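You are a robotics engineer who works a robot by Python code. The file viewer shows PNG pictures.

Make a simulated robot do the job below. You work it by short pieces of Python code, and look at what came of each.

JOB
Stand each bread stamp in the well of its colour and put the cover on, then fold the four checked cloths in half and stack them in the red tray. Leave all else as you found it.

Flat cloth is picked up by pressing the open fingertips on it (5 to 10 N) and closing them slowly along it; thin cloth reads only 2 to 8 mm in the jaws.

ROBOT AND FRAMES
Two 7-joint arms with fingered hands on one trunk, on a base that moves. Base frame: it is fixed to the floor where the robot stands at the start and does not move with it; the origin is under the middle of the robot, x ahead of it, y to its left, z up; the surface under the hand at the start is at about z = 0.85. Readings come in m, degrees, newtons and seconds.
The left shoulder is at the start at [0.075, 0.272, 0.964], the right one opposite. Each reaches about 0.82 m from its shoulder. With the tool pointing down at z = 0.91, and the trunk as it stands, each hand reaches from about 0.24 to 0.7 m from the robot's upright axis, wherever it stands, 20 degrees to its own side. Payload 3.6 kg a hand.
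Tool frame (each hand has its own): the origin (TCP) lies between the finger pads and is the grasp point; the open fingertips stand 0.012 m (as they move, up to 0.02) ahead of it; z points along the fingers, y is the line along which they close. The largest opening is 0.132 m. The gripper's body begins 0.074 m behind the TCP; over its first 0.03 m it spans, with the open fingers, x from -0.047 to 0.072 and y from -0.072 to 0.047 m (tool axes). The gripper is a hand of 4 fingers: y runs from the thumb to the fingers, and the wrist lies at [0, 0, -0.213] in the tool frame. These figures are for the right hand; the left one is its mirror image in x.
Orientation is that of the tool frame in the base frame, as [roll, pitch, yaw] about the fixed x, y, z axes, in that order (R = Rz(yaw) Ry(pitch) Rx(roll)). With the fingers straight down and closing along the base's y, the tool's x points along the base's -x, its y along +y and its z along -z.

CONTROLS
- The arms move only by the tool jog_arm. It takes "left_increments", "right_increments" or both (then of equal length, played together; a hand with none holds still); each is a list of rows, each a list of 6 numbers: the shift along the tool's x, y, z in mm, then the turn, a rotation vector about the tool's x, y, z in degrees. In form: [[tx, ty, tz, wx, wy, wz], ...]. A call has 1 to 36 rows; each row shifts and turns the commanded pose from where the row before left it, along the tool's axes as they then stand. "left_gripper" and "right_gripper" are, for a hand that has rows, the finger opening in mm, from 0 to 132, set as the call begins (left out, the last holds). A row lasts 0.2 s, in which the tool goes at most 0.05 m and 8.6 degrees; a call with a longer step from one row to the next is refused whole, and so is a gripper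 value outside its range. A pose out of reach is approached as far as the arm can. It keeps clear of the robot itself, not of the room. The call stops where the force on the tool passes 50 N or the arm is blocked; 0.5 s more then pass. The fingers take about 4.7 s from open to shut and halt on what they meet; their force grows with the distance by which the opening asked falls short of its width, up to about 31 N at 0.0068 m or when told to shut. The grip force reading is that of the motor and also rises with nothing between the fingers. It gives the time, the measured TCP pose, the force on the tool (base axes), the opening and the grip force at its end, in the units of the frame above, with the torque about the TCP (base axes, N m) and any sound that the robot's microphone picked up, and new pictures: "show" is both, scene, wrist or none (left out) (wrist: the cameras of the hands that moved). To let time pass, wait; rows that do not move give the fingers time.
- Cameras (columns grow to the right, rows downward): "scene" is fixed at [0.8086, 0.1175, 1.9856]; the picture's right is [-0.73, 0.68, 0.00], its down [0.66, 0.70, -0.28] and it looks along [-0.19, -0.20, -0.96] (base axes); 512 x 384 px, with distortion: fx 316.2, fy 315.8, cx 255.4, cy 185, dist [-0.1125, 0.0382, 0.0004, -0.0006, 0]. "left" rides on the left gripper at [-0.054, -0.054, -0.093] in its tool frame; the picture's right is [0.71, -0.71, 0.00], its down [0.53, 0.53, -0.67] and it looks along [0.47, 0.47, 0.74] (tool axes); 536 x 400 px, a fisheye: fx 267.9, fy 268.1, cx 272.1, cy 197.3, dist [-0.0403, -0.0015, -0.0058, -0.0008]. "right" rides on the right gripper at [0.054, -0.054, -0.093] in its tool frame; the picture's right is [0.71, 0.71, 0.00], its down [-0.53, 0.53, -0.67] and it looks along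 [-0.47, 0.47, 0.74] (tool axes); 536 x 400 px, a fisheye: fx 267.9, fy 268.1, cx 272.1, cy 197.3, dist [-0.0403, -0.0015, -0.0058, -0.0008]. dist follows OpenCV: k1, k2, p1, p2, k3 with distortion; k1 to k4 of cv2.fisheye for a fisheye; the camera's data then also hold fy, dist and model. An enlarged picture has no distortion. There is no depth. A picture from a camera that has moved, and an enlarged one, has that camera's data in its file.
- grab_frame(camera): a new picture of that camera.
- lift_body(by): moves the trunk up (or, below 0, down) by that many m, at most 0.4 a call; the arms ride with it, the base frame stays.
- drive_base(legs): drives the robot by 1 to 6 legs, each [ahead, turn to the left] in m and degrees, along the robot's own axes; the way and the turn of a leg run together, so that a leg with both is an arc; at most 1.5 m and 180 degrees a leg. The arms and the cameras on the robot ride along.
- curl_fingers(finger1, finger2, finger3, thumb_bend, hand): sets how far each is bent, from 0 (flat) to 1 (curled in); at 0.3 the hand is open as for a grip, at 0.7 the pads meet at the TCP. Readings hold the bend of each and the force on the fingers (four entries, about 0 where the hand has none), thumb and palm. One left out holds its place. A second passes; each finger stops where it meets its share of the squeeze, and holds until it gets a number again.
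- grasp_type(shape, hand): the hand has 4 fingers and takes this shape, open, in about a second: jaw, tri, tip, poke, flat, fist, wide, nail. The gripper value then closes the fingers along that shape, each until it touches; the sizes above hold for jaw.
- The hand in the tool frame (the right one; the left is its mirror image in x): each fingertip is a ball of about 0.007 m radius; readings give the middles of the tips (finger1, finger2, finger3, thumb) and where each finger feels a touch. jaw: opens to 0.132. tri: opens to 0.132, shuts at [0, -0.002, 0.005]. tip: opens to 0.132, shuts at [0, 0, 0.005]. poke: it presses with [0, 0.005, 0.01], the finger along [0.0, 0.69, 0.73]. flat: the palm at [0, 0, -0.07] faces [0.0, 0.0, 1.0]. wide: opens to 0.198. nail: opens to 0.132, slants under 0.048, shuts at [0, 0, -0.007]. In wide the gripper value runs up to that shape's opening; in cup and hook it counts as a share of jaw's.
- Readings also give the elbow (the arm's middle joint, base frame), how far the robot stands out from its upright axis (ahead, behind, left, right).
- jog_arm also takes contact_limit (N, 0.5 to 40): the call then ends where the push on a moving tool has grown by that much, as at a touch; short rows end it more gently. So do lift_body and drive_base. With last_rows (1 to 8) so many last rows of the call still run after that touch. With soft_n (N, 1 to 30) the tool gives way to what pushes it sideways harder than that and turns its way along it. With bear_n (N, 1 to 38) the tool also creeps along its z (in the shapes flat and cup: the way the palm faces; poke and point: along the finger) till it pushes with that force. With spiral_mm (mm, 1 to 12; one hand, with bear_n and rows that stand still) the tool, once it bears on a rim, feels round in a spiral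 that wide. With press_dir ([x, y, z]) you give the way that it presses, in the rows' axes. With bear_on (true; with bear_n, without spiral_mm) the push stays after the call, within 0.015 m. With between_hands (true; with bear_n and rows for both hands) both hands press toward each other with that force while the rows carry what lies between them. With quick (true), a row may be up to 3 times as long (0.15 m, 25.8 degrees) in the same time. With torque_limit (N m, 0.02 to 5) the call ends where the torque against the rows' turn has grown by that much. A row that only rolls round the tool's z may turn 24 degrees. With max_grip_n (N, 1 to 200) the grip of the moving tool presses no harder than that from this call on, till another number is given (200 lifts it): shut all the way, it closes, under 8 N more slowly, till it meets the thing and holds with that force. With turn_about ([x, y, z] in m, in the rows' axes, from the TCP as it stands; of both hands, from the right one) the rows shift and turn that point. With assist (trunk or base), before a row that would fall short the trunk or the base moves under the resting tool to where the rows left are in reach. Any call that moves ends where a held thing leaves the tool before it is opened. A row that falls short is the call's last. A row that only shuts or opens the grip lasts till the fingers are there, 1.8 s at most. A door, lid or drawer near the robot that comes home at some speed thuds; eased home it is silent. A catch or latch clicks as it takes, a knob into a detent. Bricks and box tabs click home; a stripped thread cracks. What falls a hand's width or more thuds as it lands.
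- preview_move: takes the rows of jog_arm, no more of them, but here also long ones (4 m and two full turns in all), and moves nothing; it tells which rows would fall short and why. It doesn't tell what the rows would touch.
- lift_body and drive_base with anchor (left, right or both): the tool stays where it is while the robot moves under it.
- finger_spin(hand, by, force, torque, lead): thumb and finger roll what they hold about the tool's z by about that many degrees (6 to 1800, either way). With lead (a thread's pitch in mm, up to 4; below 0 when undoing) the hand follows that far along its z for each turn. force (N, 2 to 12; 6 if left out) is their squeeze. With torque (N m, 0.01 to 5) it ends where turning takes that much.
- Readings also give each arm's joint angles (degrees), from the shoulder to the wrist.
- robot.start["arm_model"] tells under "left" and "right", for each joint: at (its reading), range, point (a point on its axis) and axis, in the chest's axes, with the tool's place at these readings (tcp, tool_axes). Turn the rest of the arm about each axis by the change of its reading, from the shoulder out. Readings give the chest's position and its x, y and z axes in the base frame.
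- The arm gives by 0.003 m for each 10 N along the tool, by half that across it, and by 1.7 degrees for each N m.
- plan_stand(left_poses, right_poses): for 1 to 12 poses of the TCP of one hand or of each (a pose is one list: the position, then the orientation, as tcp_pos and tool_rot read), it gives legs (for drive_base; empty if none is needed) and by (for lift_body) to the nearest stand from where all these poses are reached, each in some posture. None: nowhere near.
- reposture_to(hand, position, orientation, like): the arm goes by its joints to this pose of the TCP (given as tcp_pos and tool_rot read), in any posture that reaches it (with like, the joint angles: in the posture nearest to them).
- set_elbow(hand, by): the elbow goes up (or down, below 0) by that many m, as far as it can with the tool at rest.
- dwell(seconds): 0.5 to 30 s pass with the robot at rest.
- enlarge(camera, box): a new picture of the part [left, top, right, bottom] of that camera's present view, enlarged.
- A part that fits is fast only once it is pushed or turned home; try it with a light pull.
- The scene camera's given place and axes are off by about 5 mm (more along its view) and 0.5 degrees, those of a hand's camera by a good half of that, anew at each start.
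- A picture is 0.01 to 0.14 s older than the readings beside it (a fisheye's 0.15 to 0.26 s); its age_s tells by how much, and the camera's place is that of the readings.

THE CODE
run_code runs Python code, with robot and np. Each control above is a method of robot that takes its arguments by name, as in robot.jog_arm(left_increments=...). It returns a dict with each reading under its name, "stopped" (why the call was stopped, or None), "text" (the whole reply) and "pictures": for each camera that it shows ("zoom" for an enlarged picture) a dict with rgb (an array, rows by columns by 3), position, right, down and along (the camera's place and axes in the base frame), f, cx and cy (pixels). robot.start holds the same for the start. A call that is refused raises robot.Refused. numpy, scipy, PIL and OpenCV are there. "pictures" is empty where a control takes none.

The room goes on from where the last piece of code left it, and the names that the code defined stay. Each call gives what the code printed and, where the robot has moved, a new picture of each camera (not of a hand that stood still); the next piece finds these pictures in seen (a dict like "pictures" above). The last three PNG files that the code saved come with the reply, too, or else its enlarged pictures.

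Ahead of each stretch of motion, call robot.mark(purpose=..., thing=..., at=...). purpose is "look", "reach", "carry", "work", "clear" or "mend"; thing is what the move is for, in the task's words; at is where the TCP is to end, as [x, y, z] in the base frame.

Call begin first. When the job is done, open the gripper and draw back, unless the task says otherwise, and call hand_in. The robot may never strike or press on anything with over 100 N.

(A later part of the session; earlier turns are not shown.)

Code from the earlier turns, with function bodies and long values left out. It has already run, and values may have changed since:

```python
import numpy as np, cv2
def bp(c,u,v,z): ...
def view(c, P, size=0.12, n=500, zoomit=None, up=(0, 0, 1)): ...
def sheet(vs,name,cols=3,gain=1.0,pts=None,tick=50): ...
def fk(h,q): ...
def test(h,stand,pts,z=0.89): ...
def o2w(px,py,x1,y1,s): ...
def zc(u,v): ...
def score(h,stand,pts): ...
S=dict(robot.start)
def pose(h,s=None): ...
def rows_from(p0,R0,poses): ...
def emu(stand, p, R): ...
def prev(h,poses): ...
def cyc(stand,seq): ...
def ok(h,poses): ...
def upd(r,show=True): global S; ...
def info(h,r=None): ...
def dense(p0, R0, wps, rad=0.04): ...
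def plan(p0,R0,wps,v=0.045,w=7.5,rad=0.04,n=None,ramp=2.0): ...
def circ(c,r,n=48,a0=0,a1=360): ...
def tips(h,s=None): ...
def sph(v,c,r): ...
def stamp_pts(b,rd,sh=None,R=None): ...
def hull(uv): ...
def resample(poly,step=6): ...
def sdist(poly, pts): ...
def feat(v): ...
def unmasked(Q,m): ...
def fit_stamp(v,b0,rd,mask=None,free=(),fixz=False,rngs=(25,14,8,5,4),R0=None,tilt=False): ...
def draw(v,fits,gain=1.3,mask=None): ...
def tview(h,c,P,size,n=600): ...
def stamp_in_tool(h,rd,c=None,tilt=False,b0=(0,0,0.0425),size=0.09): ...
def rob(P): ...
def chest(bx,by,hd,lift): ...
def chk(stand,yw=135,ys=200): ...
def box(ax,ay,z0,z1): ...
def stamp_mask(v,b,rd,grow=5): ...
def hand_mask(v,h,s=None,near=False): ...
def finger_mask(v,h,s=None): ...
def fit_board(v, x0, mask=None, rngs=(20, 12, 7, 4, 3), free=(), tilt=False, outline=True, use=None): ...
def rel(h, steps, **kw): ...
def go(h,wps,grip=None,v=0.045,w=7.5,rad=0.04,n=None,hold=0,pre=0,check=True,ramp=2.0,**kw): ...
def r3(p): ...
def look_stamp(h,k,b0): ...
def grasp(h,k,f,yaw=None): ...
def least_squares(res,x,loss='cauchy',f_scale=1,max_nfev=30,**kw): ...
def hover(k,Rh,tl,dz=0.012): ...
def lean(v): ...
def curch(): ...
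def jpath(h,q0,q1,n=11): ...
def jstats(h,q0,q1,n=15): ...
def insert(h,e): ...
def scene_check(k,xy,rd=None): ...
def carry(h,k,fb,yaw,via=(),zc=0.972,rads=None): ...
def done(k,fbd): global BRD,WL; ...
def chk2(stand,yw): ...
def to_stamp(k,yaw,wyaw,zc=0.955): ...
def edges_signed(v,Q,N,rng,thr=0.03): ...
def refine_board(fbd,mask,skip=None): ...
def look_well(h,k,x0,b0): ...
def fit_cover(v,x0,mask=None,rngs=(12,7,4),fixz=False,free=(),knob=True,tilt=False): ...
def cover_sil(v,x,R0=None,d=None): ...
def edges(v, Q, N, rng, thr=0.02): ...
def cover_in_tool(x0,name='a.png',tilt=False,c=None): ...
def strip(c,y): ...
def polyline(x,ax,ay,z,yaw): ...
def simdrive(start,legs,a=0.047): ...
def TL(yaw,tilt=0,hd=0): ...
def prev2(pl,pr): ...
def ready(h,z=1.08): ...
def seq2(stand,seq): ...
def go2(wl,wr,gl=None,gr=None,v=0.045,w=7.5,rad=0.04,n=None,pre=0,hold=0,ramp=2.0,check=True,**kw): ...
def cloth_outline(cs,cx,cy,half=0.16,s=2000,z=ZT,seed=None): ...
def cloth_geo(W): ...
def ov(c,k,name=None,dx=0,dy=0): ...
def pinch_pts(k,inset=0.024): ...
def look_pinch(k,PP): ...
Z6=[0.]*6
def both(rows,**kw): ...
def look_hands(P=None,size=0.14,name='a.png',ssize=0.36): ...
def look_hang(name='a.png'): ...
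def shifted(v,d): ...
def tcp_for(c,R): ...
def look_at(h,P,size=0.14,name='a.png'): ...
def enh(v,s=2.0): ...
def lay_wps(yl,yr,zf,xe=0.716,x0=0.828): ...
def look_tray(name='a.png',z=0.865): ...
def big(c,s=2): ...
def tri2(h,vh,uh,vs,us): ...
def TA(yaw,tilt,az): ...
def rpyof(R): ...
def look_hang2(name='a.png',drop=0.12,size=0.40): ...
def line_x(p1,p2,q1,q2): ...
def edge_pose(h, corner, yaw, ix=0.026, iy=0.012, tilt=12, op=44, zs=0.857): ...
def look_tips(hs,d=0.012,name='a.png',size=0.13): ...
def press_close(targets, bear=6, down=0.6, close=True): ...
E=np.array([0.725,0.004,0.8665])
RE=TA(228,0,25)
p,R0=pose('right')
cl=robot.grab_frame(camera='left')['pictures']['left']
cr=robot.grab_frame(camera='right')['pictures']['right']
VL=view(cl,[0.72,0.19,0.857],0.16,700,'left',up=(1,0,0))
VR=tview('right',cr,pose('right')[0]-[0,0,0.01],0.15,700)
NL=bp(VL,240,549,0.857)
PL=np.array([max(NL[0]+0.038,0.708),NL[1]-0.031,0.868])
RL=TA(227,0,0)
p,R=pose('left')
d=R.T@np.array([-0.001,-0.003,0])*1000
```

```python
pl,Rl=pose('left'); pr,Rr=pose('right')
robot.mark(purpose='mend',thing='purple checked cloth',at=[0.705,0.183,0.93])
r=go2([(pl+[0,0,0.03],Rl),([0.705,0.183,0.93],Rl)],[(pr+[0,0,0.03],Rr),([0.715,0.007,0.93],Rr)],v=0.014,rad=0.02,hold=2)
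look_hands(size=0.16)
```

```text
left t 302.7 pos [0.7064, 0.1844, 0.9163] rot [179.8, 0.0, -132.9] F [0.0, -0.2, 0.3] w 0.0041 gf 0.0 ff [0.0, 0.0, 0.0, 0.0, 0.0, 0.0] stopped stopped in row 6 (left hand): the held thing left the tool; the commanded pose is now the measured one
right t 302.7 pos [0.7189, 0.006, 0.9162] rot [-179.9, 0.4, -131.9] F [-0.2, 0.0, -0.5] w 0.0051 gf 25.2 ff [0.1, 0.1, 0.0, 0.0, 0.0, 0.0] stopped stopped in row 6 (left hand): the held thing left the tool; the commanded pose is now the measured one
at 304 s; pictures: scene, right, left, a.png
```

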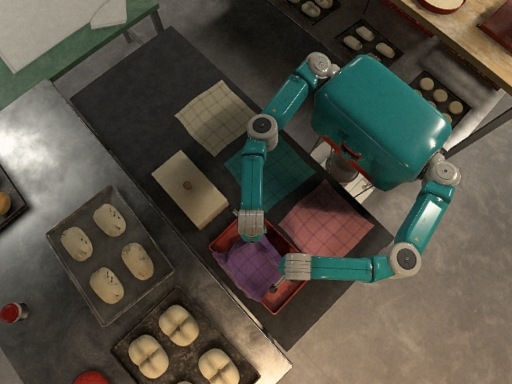

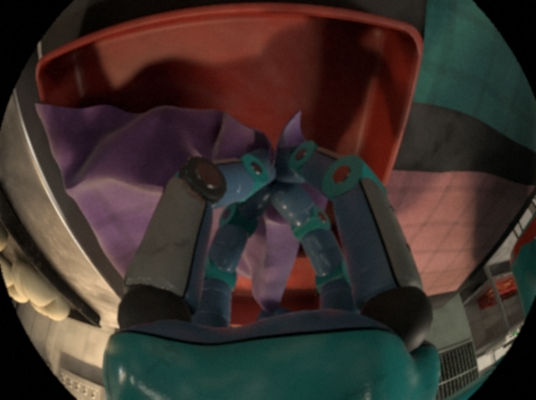

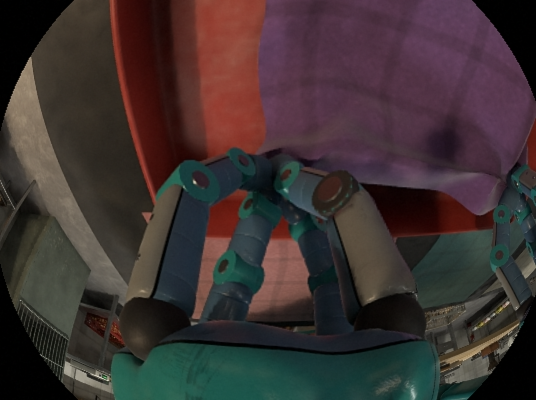

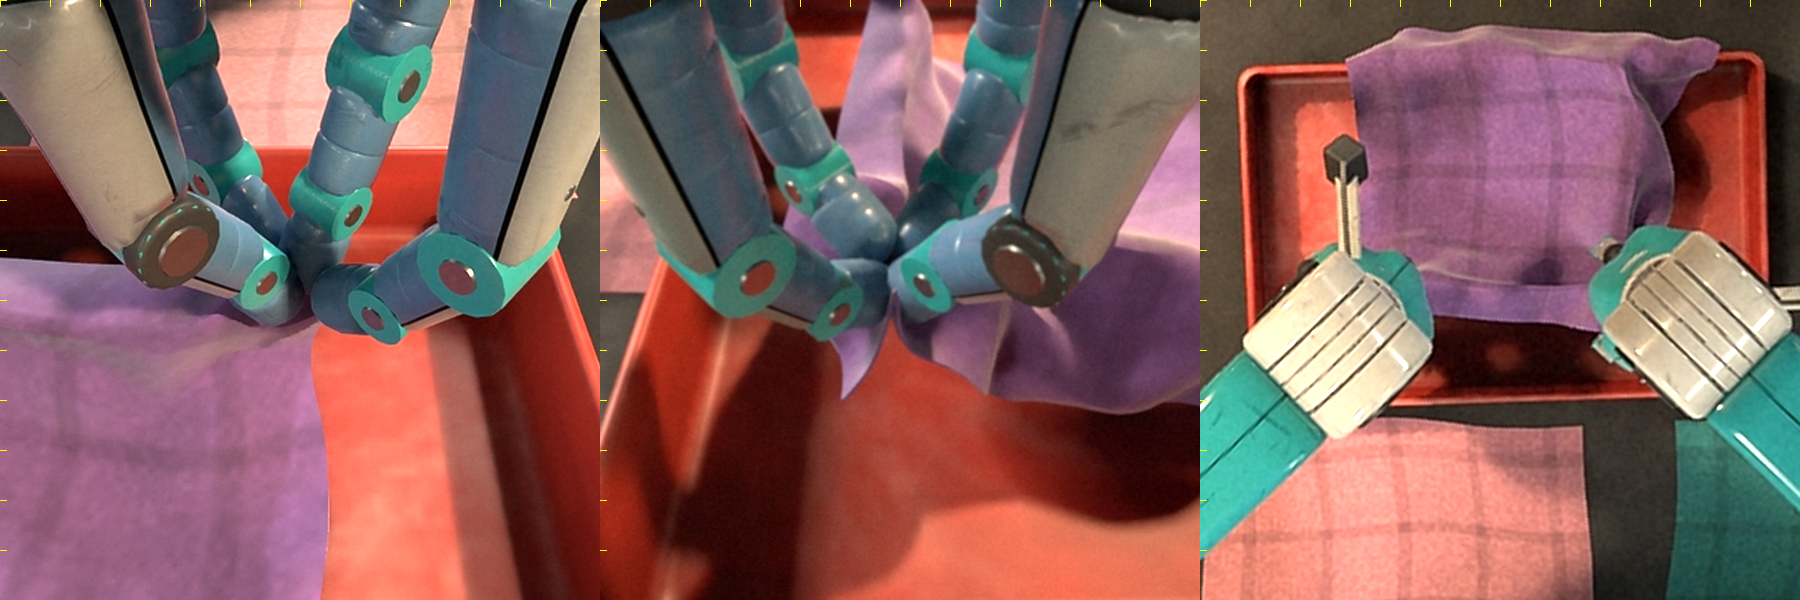

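```python
robot.mark(purpose='mend',thing='purple checked cloth',at=[0.712,0.18,0.905])
pl,Rl=pose('left'); pr,Rr=pose('right')
r=go2([([0.712,0.182,0.908],Rl)],[([0.722,0.008,0.89],Rr)],gl=52,v=0.006,n=7)
cl=robot.grab_frame(camera='left')['pictures']['left']; cr=robot.grab_frame(camera='right')['pictures']['right']
VL=view(cl,[0.71,0.18,0.857],0.14,800,'left',up=(1,0,0)); VR=view(cr,[0.71,0.18,0.865],0.16,800,'right',up=(0,0,1)); sheet([enh(VL,1),VR],'a.png',cols=2,gain=1.5); VT=look_tray('b.png')
```

```text
left t 305.6 pos [0.7121, 0.1817, 0.908] rot [179.7, 0.0, -133.0] F [0.1, 0.0, 0.4] w 0.0529 gf 0.1 ff [0.0, 0.0, 0.0, 0.0, 0.0, 0.1] stopped None
right t 305.6 pos [0.7223, 0.0076, 0.8902] rot [-179.9, 0.2, -132.0] F [-0.3, -0.1, -0.3] w 0.0051 gf 24.9 ff [0.0, 0.0, 0.0, 0.0, 0.0, 0.0] stopped None
at 306 s; pictures: scene, right, left, a.png, b.png
```

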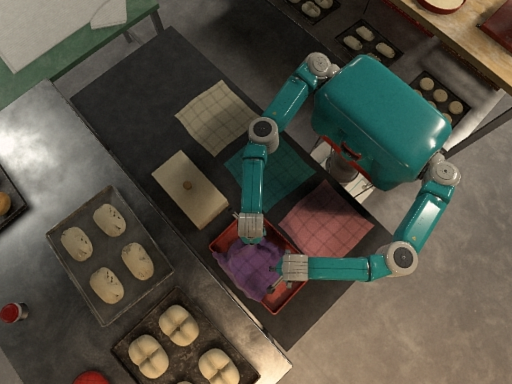

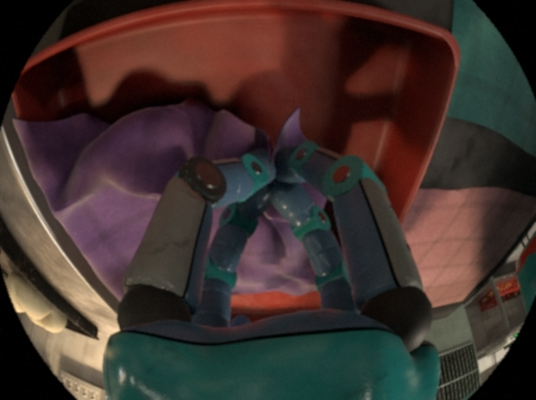

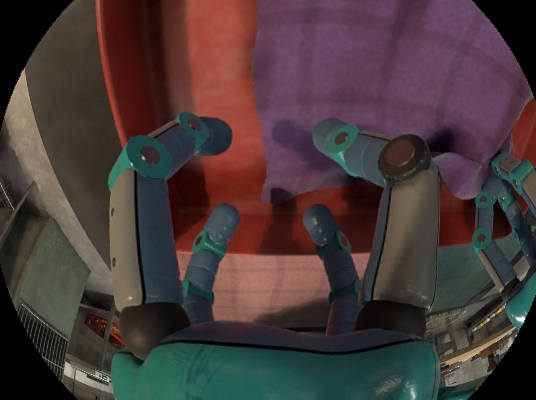

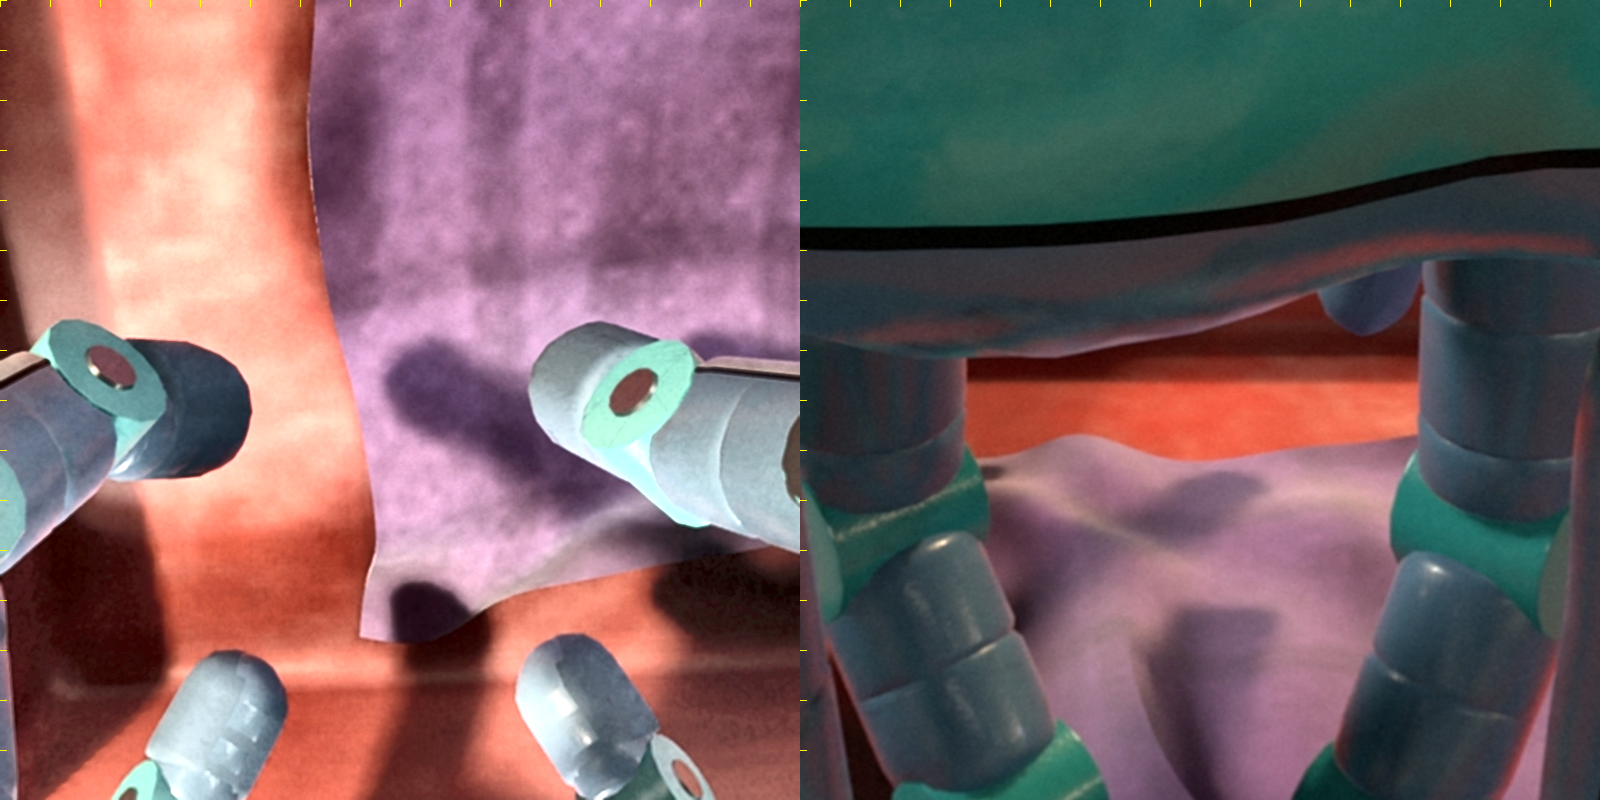

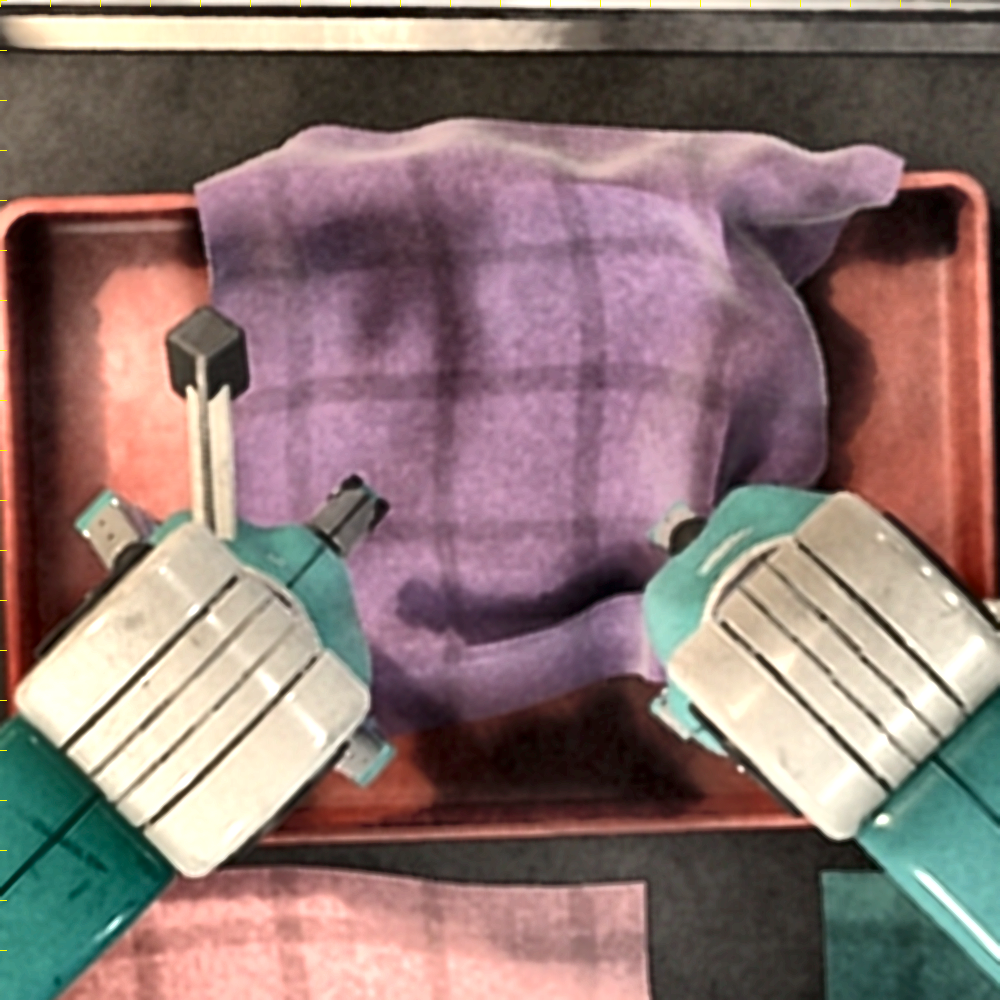

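```python
print([np.round(bp(VL,u,v,0.858),4) for u,v in ((360,636),(377,550),(350,380),(310,150),(520,590),(760,548))])
NL=bp(VL,360,636,0.86)
P1=np.array([0.712,bp(VL,365,470,0.858)[1]-0.036,0.868]); print(P1)
robot.mark(purpose='mend',thing='purple checked cloth',at=[float(P1[0]+0.024),float(P1[1]+0.018),0.868])
Rl=TA(227,0,0)
r=go('left',[(P1+[0,0,0.028],Rl),(P1+[0,0,0.012],Rl)],grip=46,v=0.014,rad=0.01)
r=upd(robot.jog_arm(left_increments=[[0,0,7,0,0,0],[0,0,4,0,0,0]]+[Z6]*1,bear_n=4)); info('left')
p,R=pose('left'); d=R.T@np.array([0.026,0.018,0])*1000/5
if S['left_ft_force'][2]>2:
    r=upd(robot.jog_arm(left_increments=[[d[0],d[1],0,0,0,0]]*5,bear_n=4)); info('left')
    p,R=pose('left')
    r=go('left',[(p+[-0.003,0,0.016],R),(p+[-0.016,0,0.018],R)],v=0.012,rad=0.008)
VV=look_tips(['left'],d=0.018,size=0.15)
```

```text
[array([0.6562, 0.188 , 0.858 ]), array([0.6779, 0.1843, 0.858 ]), array([0.7145, 0.1885, 0.858 ]), array([0.7538, 0.1936, 0.858 ]), array([0.6674, 0.1563, 0.858 ]), array([0.6766, 0.1103, 0.858 ])]
[0.712      0.15028054 0.868     ]
left t 307.2 pos [0.7127, 0.1503, 0.8793] rot [-179.8, -0.1, -133.0] F [0.0, -0.2, 0.3] w 0.0456 gf 0.1 ff [0.0, 0.0, 0.0, 0.0, 0.1, 0.0] stopped None
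left t 308.0 pos [0.7122, 0.1503, 0.8677] rot [-179.7, 0.1, -133.0] F [0.2, 0.8, 7.1] w 0.0456 gf 0.0 ff [0.1, 0.1, 0.0, 0.1, 0.0, 0.1] stopped None
left t 309.5 pos [0.7381, 0.1679, 0.8684] rot [-179.8, -0.1, -133.0] F [-1.2, -1.4, 5.0] w 0.0448 gf 0.1 ff [0.0, 0.0, 0.1, 0.1, 0.0, 0.0] stopped None
left t 311.1 pos [0.7221, 0.1684, 0.8843] rot [-179.8, -0.1, -133.0] F [0.1, -0.3, 0.4] w 0.0454 gf 0.2 ff [0.0, 0.1, 0.0, 0.0, 0.0, 0.0] stopped None
at 311 s; pictures: scene, left, a.png
```

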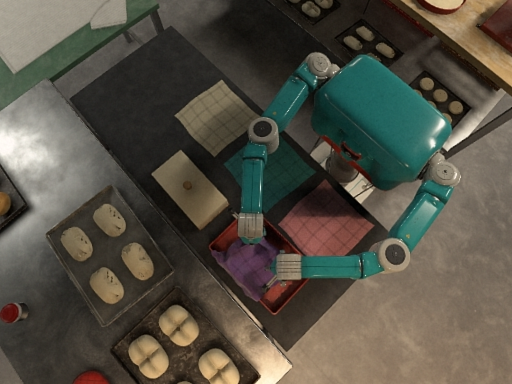

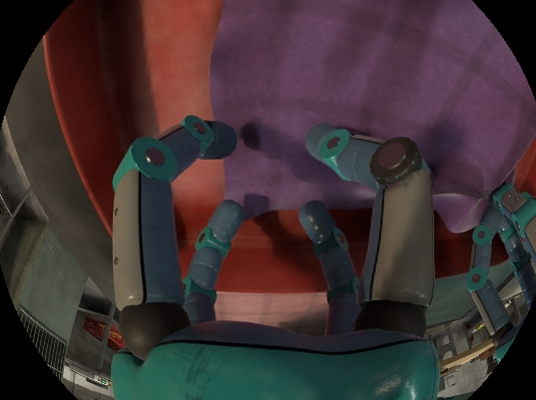

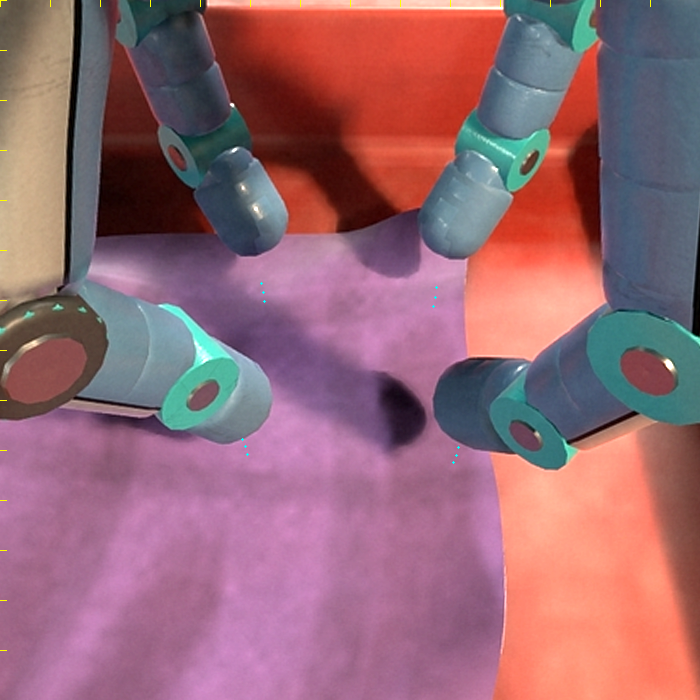

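```python
P2=np.array([0.715,0.163,0.870]); robot.mark(purpose='mend',thing='purple checked cloth',at=[float(x) for x in P2])
okc=press_close({'left':(P2,Rl)},bear=6,down=0.15)
VV=look_tips(['left'],d=0,size=0.15); print(S['left_fingertips'],S['left_bend'])
```

```text
left t 313.2 pos [0.7156, 0.1633, 0.8681] rot [179.9, 0.2, -132.9] F [0.8, -0.3, 6.3] w 0.0456 gf 0.2 ff [0.1, 0.0, 0.1, 0.0, 0.1, 0.0] stopped None
left t 317.5 pos [0.7156, 0.1627, 0.8695] rot [179.9, 0.0, -133.0] F [-0.4, -0.8, 6.7] w 0.0 gf 25.2 ff [0.0, 0.1, 0.1, 0.1, 0.0, 0.1] stopped None
[[-0.0065, 0.0, 0.0071], [0.0003, 0.0063, 0.0058], [0.009, -0.0005, 0.0059], [0.0001, -0.0078, 0.0059]] [0.69, 0.69, 0.68, 0.7]
at 318 s; pictures: scene, left, a.png
```

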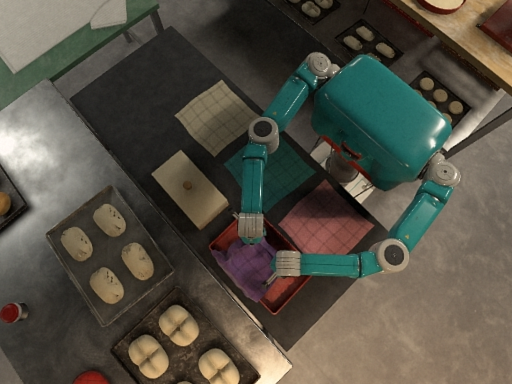

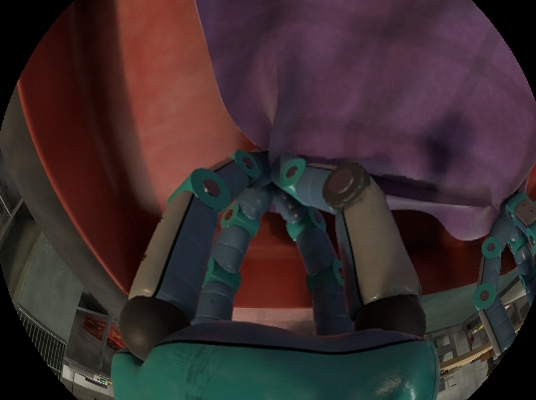

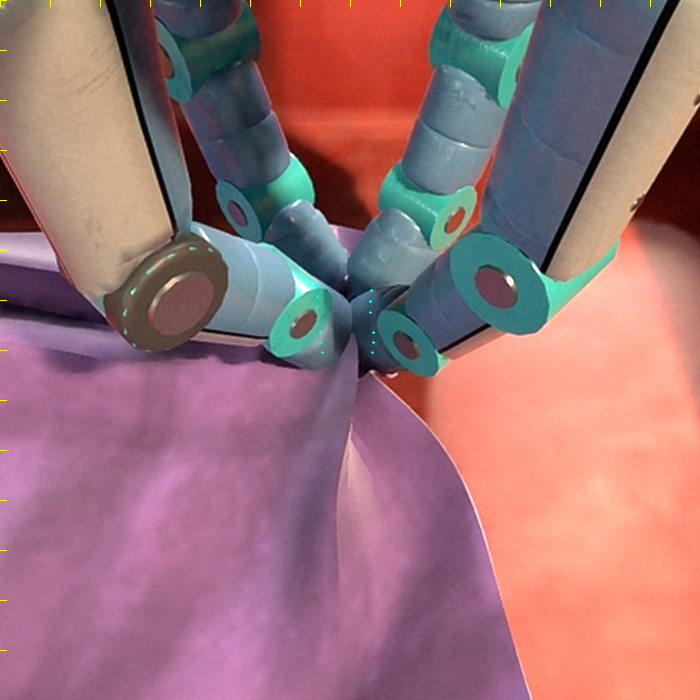

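```python
pl,Rl=pose('left'); pr,Rr=pose('right')
robot.mark(purpose='mend',thing='purple checked cloth',at=[0.66,0.178,1.11])
r=go2([(pl+[0,0.003,0.05],Rl),([0.705,0.178,1.0],TA(226,2,-10)),([0.665,0.178,1.115],TA(226,6,-10))],[(pr+[-0.004,0.002,0.04],Rr),([0.705,0.012,1.0],TA(226,3,20)),([0.665,0.012,1.115],TA(226,9,20))],v=0.022,rad=0.04,hold=3)
VH=look_hang2()
```

```text
left t 321.2 pos [0.6642, 0.176, 1.1124] rot [-174.8, 3.3, -134.0] F [0.0, -4.7, 0.1] w 0.0 gf 25.0 ff [0.1, 0.0, 0.1, 0.0, 0.1, 0.0] stopped None
right t 321.2 pos [0.6645, 0.013, 1.1155] rot [-176.0, 8.2, -133.4] F [0.1, 4.7, -0.2] w 0.0051 gf 24.8 ff [0.0, 0.1, 0.0, 0.0, 0.1, 0.1] stopped None
at 322 s; pictures: scene, right, left, a.png
```

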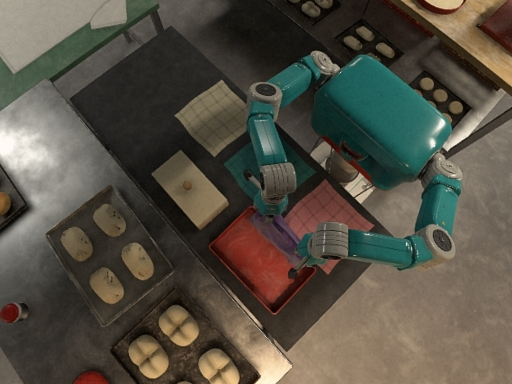

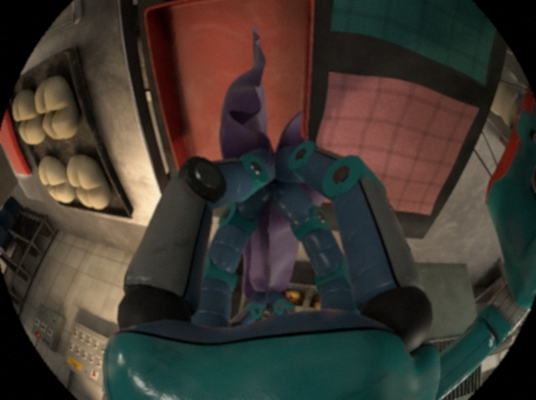

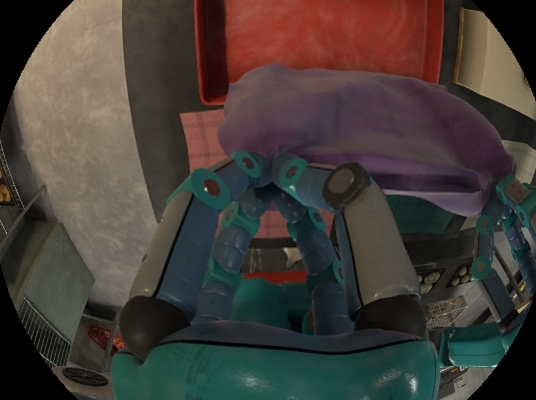

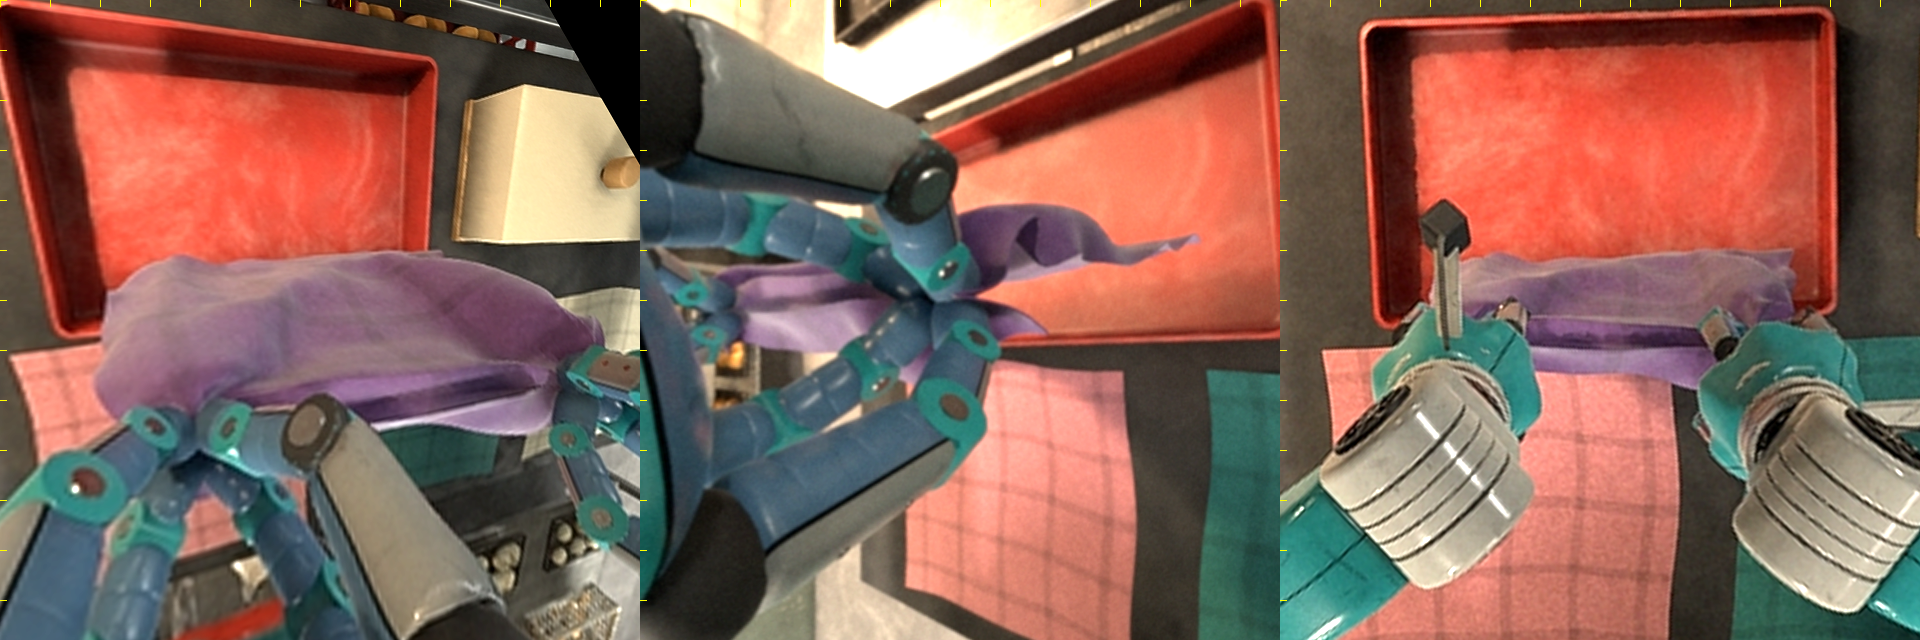

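```python
def wps2(W,yl,yr,yaw=226.5):
    return ([([x-0.002-(yl-0.094)*0.03,yl+(x-0.75)*0.03,z],TA(yaw,a,-10)) for x,z,a,b in W],[([x-0.002-(yr-0.094)*0.03,yr+(x-0.75)*0.03,z],TA(yaw,b,20)) for x,z,a,b in W])
wl,wr=wps2([(0.60,1.122,4,6),(0.592,1.09,4,6),(0.68,1.015,10,14),(0.755,0.972,17,22),(0.812,0.95,22,28)],0.174,0.016)
robot.mark(purpose='work',thing='purple checked cloth',at=[float(x) for x in wl[-1][0]])
r=go2(wl,wr,v=0.02,rad=0.025,hold=2)
def look_edge(xe=0.70,name='a.png',z=0.857):
    global cl,cr,VL,VR,VT
    cl=robot.grab_frame(camera='left')['pictures']['left']; cr=robot.grab_frame(camera='right')['pictures']['right']
    VL=view(cl,[xe+0.02,0.19,z],0.2,700,'left',up=(1,0,0)); VR=view(cr,[xe+0.02,0.0,z],0.2,700,'right',up=(1,0,0)); sheet([VL,VR],name,cols=2,gain=2); VT=look_tray('b.png')
look_edge()
```

```text
left t 326.6 pos [0.8076, 0.1791, 0.949] rot [-161.8, 12.0, -131.5] F [0.1, -2.2, 0.1] w 0.0 gf 25.3 ff [0.0, 0.0, 0.0, 0.1, 0.0, 0.0] stopped None
right t 326.6 pos [0.8125, 0.0158, 0.9491] rot [-166.5, 24.8, -130.5] F [-0.2, 2.3, 0.1] w 0.0051 gf 25.3 ff [0.0, 0.1, 0.0, 0.0, 0.0, 0.1] stopped None
at 327 s; pictures: scene, right, left, a.png, b.png
```

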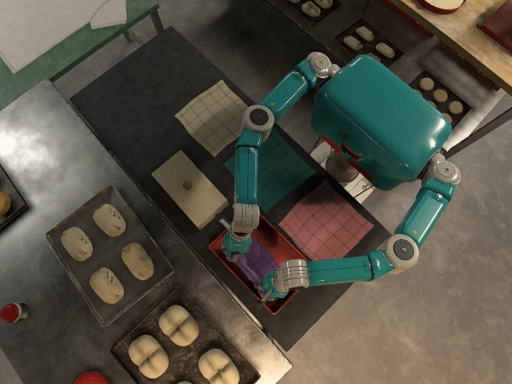

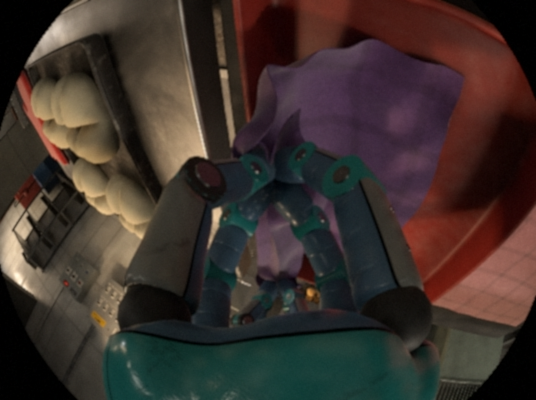

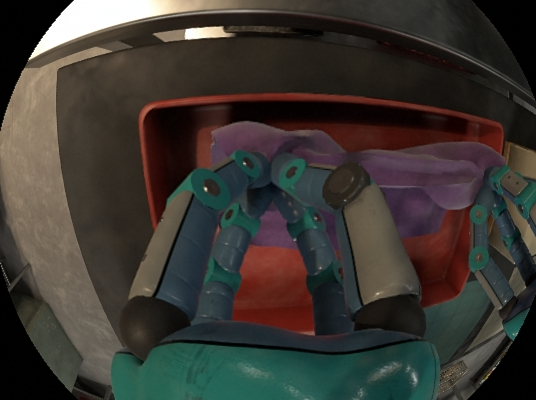

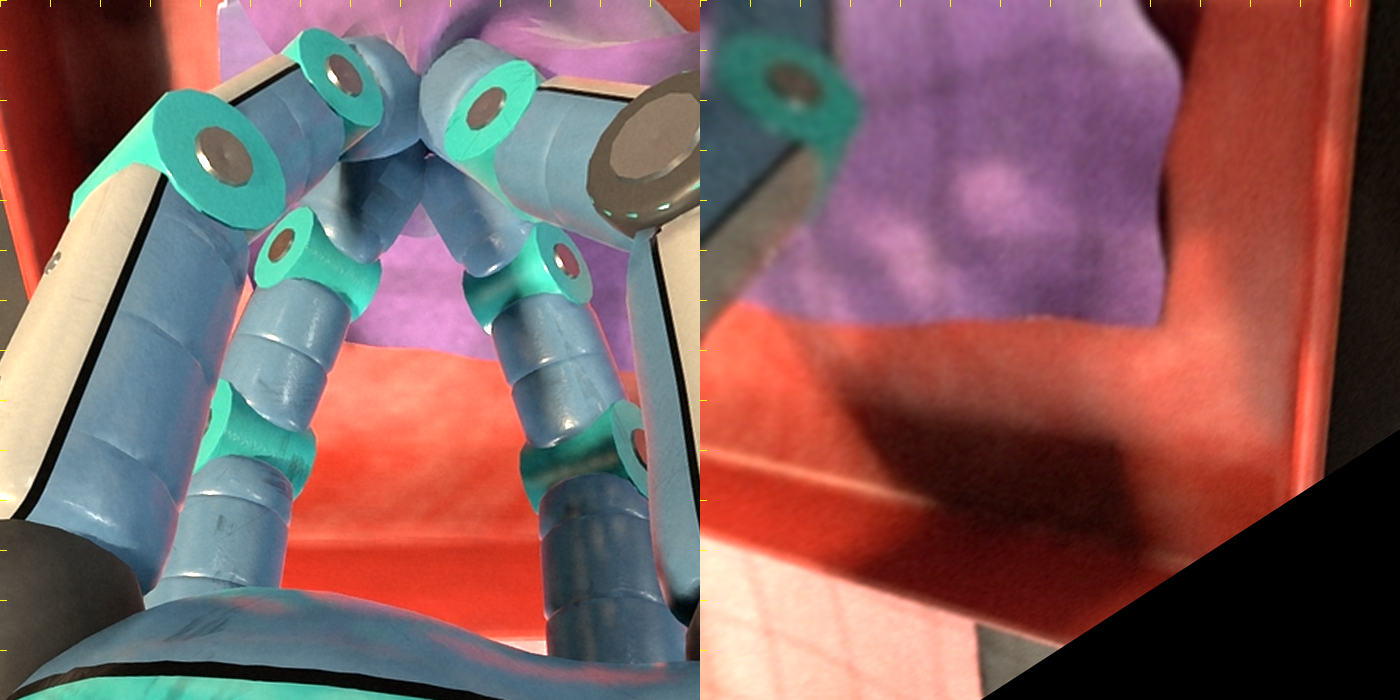

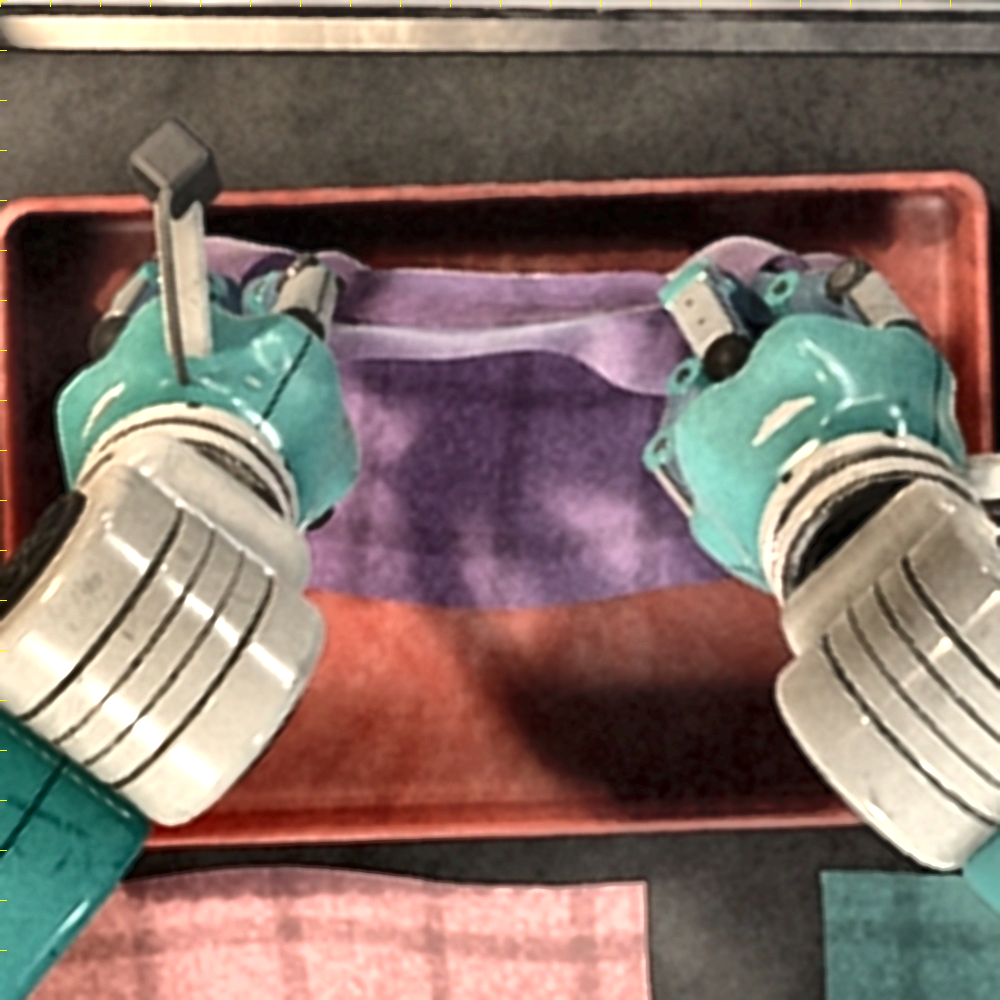

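```python
print('BR',bp(VR,1160-700,325,0.857),'edge',[np.round(bp(VT,u,v,0.857),4) for u,v in ((315,588),(480,608),(730,580))],'left',bp(VL,350,341,0.857),bp(VL,219,40,0.857))
wl,wr=wps2([(0.775,0.935,12,17),(0.748,0.908,4,9),(0.750,0.893,4,9)],0.172,0.013)
robot.mark(purpose='work',thing='purple checked cloth',at=[float(x) for x in wl[-1][0]])
r=go2(wl,wr,v=0.012,rad=0.015,hold=2)
look_edge(0.72)
```

```text
BR [ 0.73080248 -0.03177407  0.857     ] edge [array([0.7252, 0.1511, 0.857 ]), array([0.7185, 0.0963, 0.857 ]), array([0.7277, 0.013 , 0.857 ])] left [0.72282399 0.189858   0.857     ] [0.80449199 0.22054158 0.857     ]
left t 329.2 pos [0.7453, 0.1724, 0.8928] rot [-176.5, 2.2, -133.3] F [0.2, -1.1, 0.2] w 0.0 gf 24.8 ff [0.1, 0.1, 0.0, 0.1, 0.0, 0.1] stopped None
right t 329.2 pos [0.7504, 0.0132, 0.8929] rot [-176.0, 8.1, -133.5] F [-0.4, 1.3, -0.3] w 0.0051 gf 25.4 ff [0.1, 0.0, 0.0, 0.0, 0.1, 0.1] stopped None
at 329 s; pictures: scene, right, left, a.png, b.png
```

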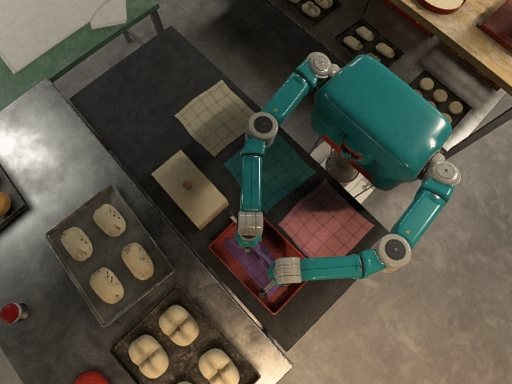

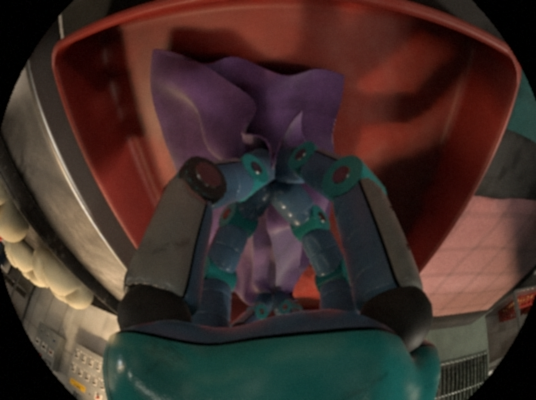

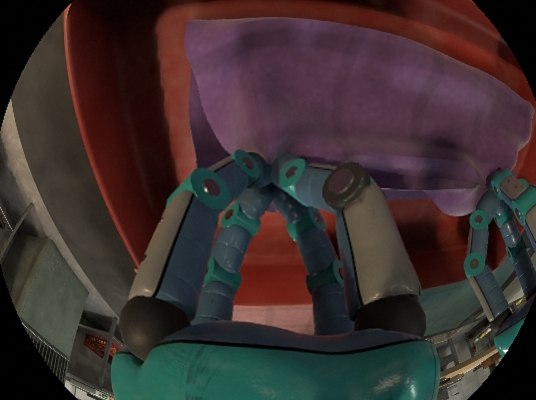

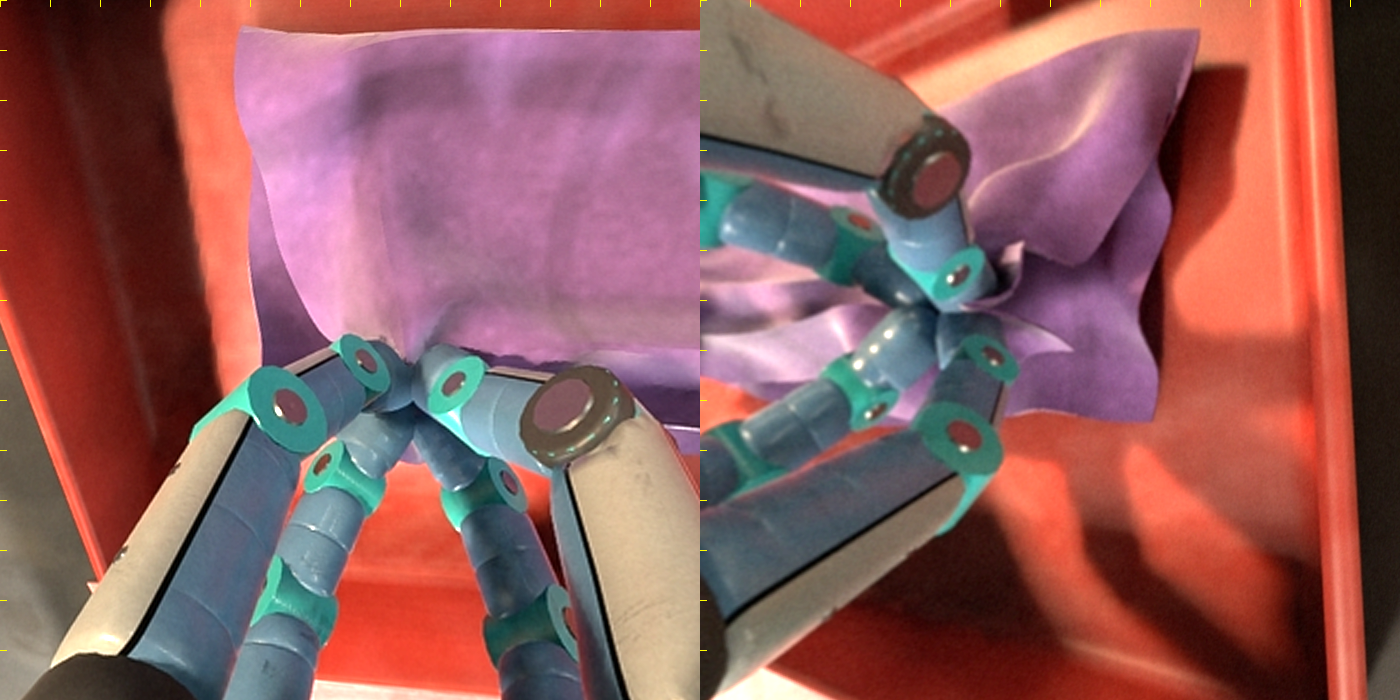

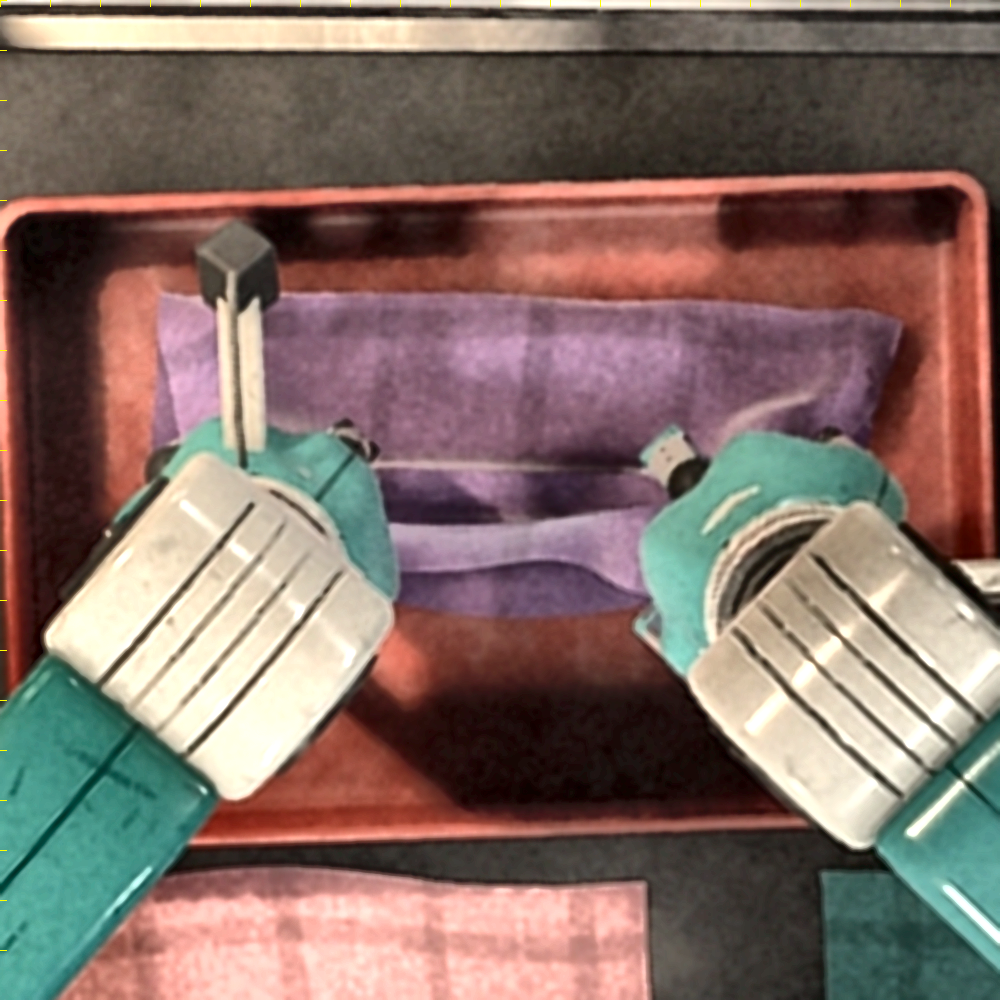

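```python
def rows_w(h,steps):
    p,R=pose(h); return [[*map(float,R.T@np.array(s)*1000),0,0,0] for s in steps]
robot.mark(purpose='work',thing='purple checked cloth',at=[0.751,0.181,0.87])
st=[[0.002,0,-0.008],[0.002,0,-0.007],[0.001,0,-0.004]]
r=upd(robot.jog_arm(left_increments=rows_w('left',st)+[Z6]*2,right_increments=rows_w('right',st)+[Z6]*2,bear_n=2.5)); info('left'); info('right')
r=upd(robot.jog_arm(left_increments=[Z6]+rows_w('left',[[0,0.0013,0]]*7)+[Z6],right_increments=[Z6]+rows_w('right',[[0,-0.0017,0]]*7)+[Z6],bear_n=2.5,left_gripper=44,right_gripper=44)); info('left'); info('right')
look_edge(0.73)
```

```text
left t 330.6 pos [0.7512, 0.1721, 0.8707] rot [-176.5, 2.2, -133.3] F [-0.2, -0.9, 2.4] w 0.0 gf 24.8 ff [0.0, 0.0, 0.0, 0.0, 0.0, 0.0] stopped None
right t 330.6 pos [0.7557, 0.0134, 0.8722] rot [-175.9, 8.2, -133.5] F [-0.3, 0.7, 3.0] w 0.0051 gf 25.6 ff [0.1, 0.0, 0.0, 0.0, 0.1, 0.0] stopped None
left t 333.5 pos [0.7507, 0.1814, 0.8699] rot [-176.6, 2.2, -133.3] F [0.3, -1.1, 2.3] w 0.0443 gf 0.0 ff [0.1, 0.0, 0.0, 0.1, 0.0, 0.1] stopped None
right t 333.5 pos [0.7558, 0.002, 0.8715] rot [-176.0, 8.0, -133.4] F [0.0, 1.9, 3.2] w 0.0448 gf 0.1 ff [0.1, 0.1, 0.0, 0.0, 0.0, 0.0] stopped None
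at 334 s; pictures: scene, right, left, a.png, b.png
```

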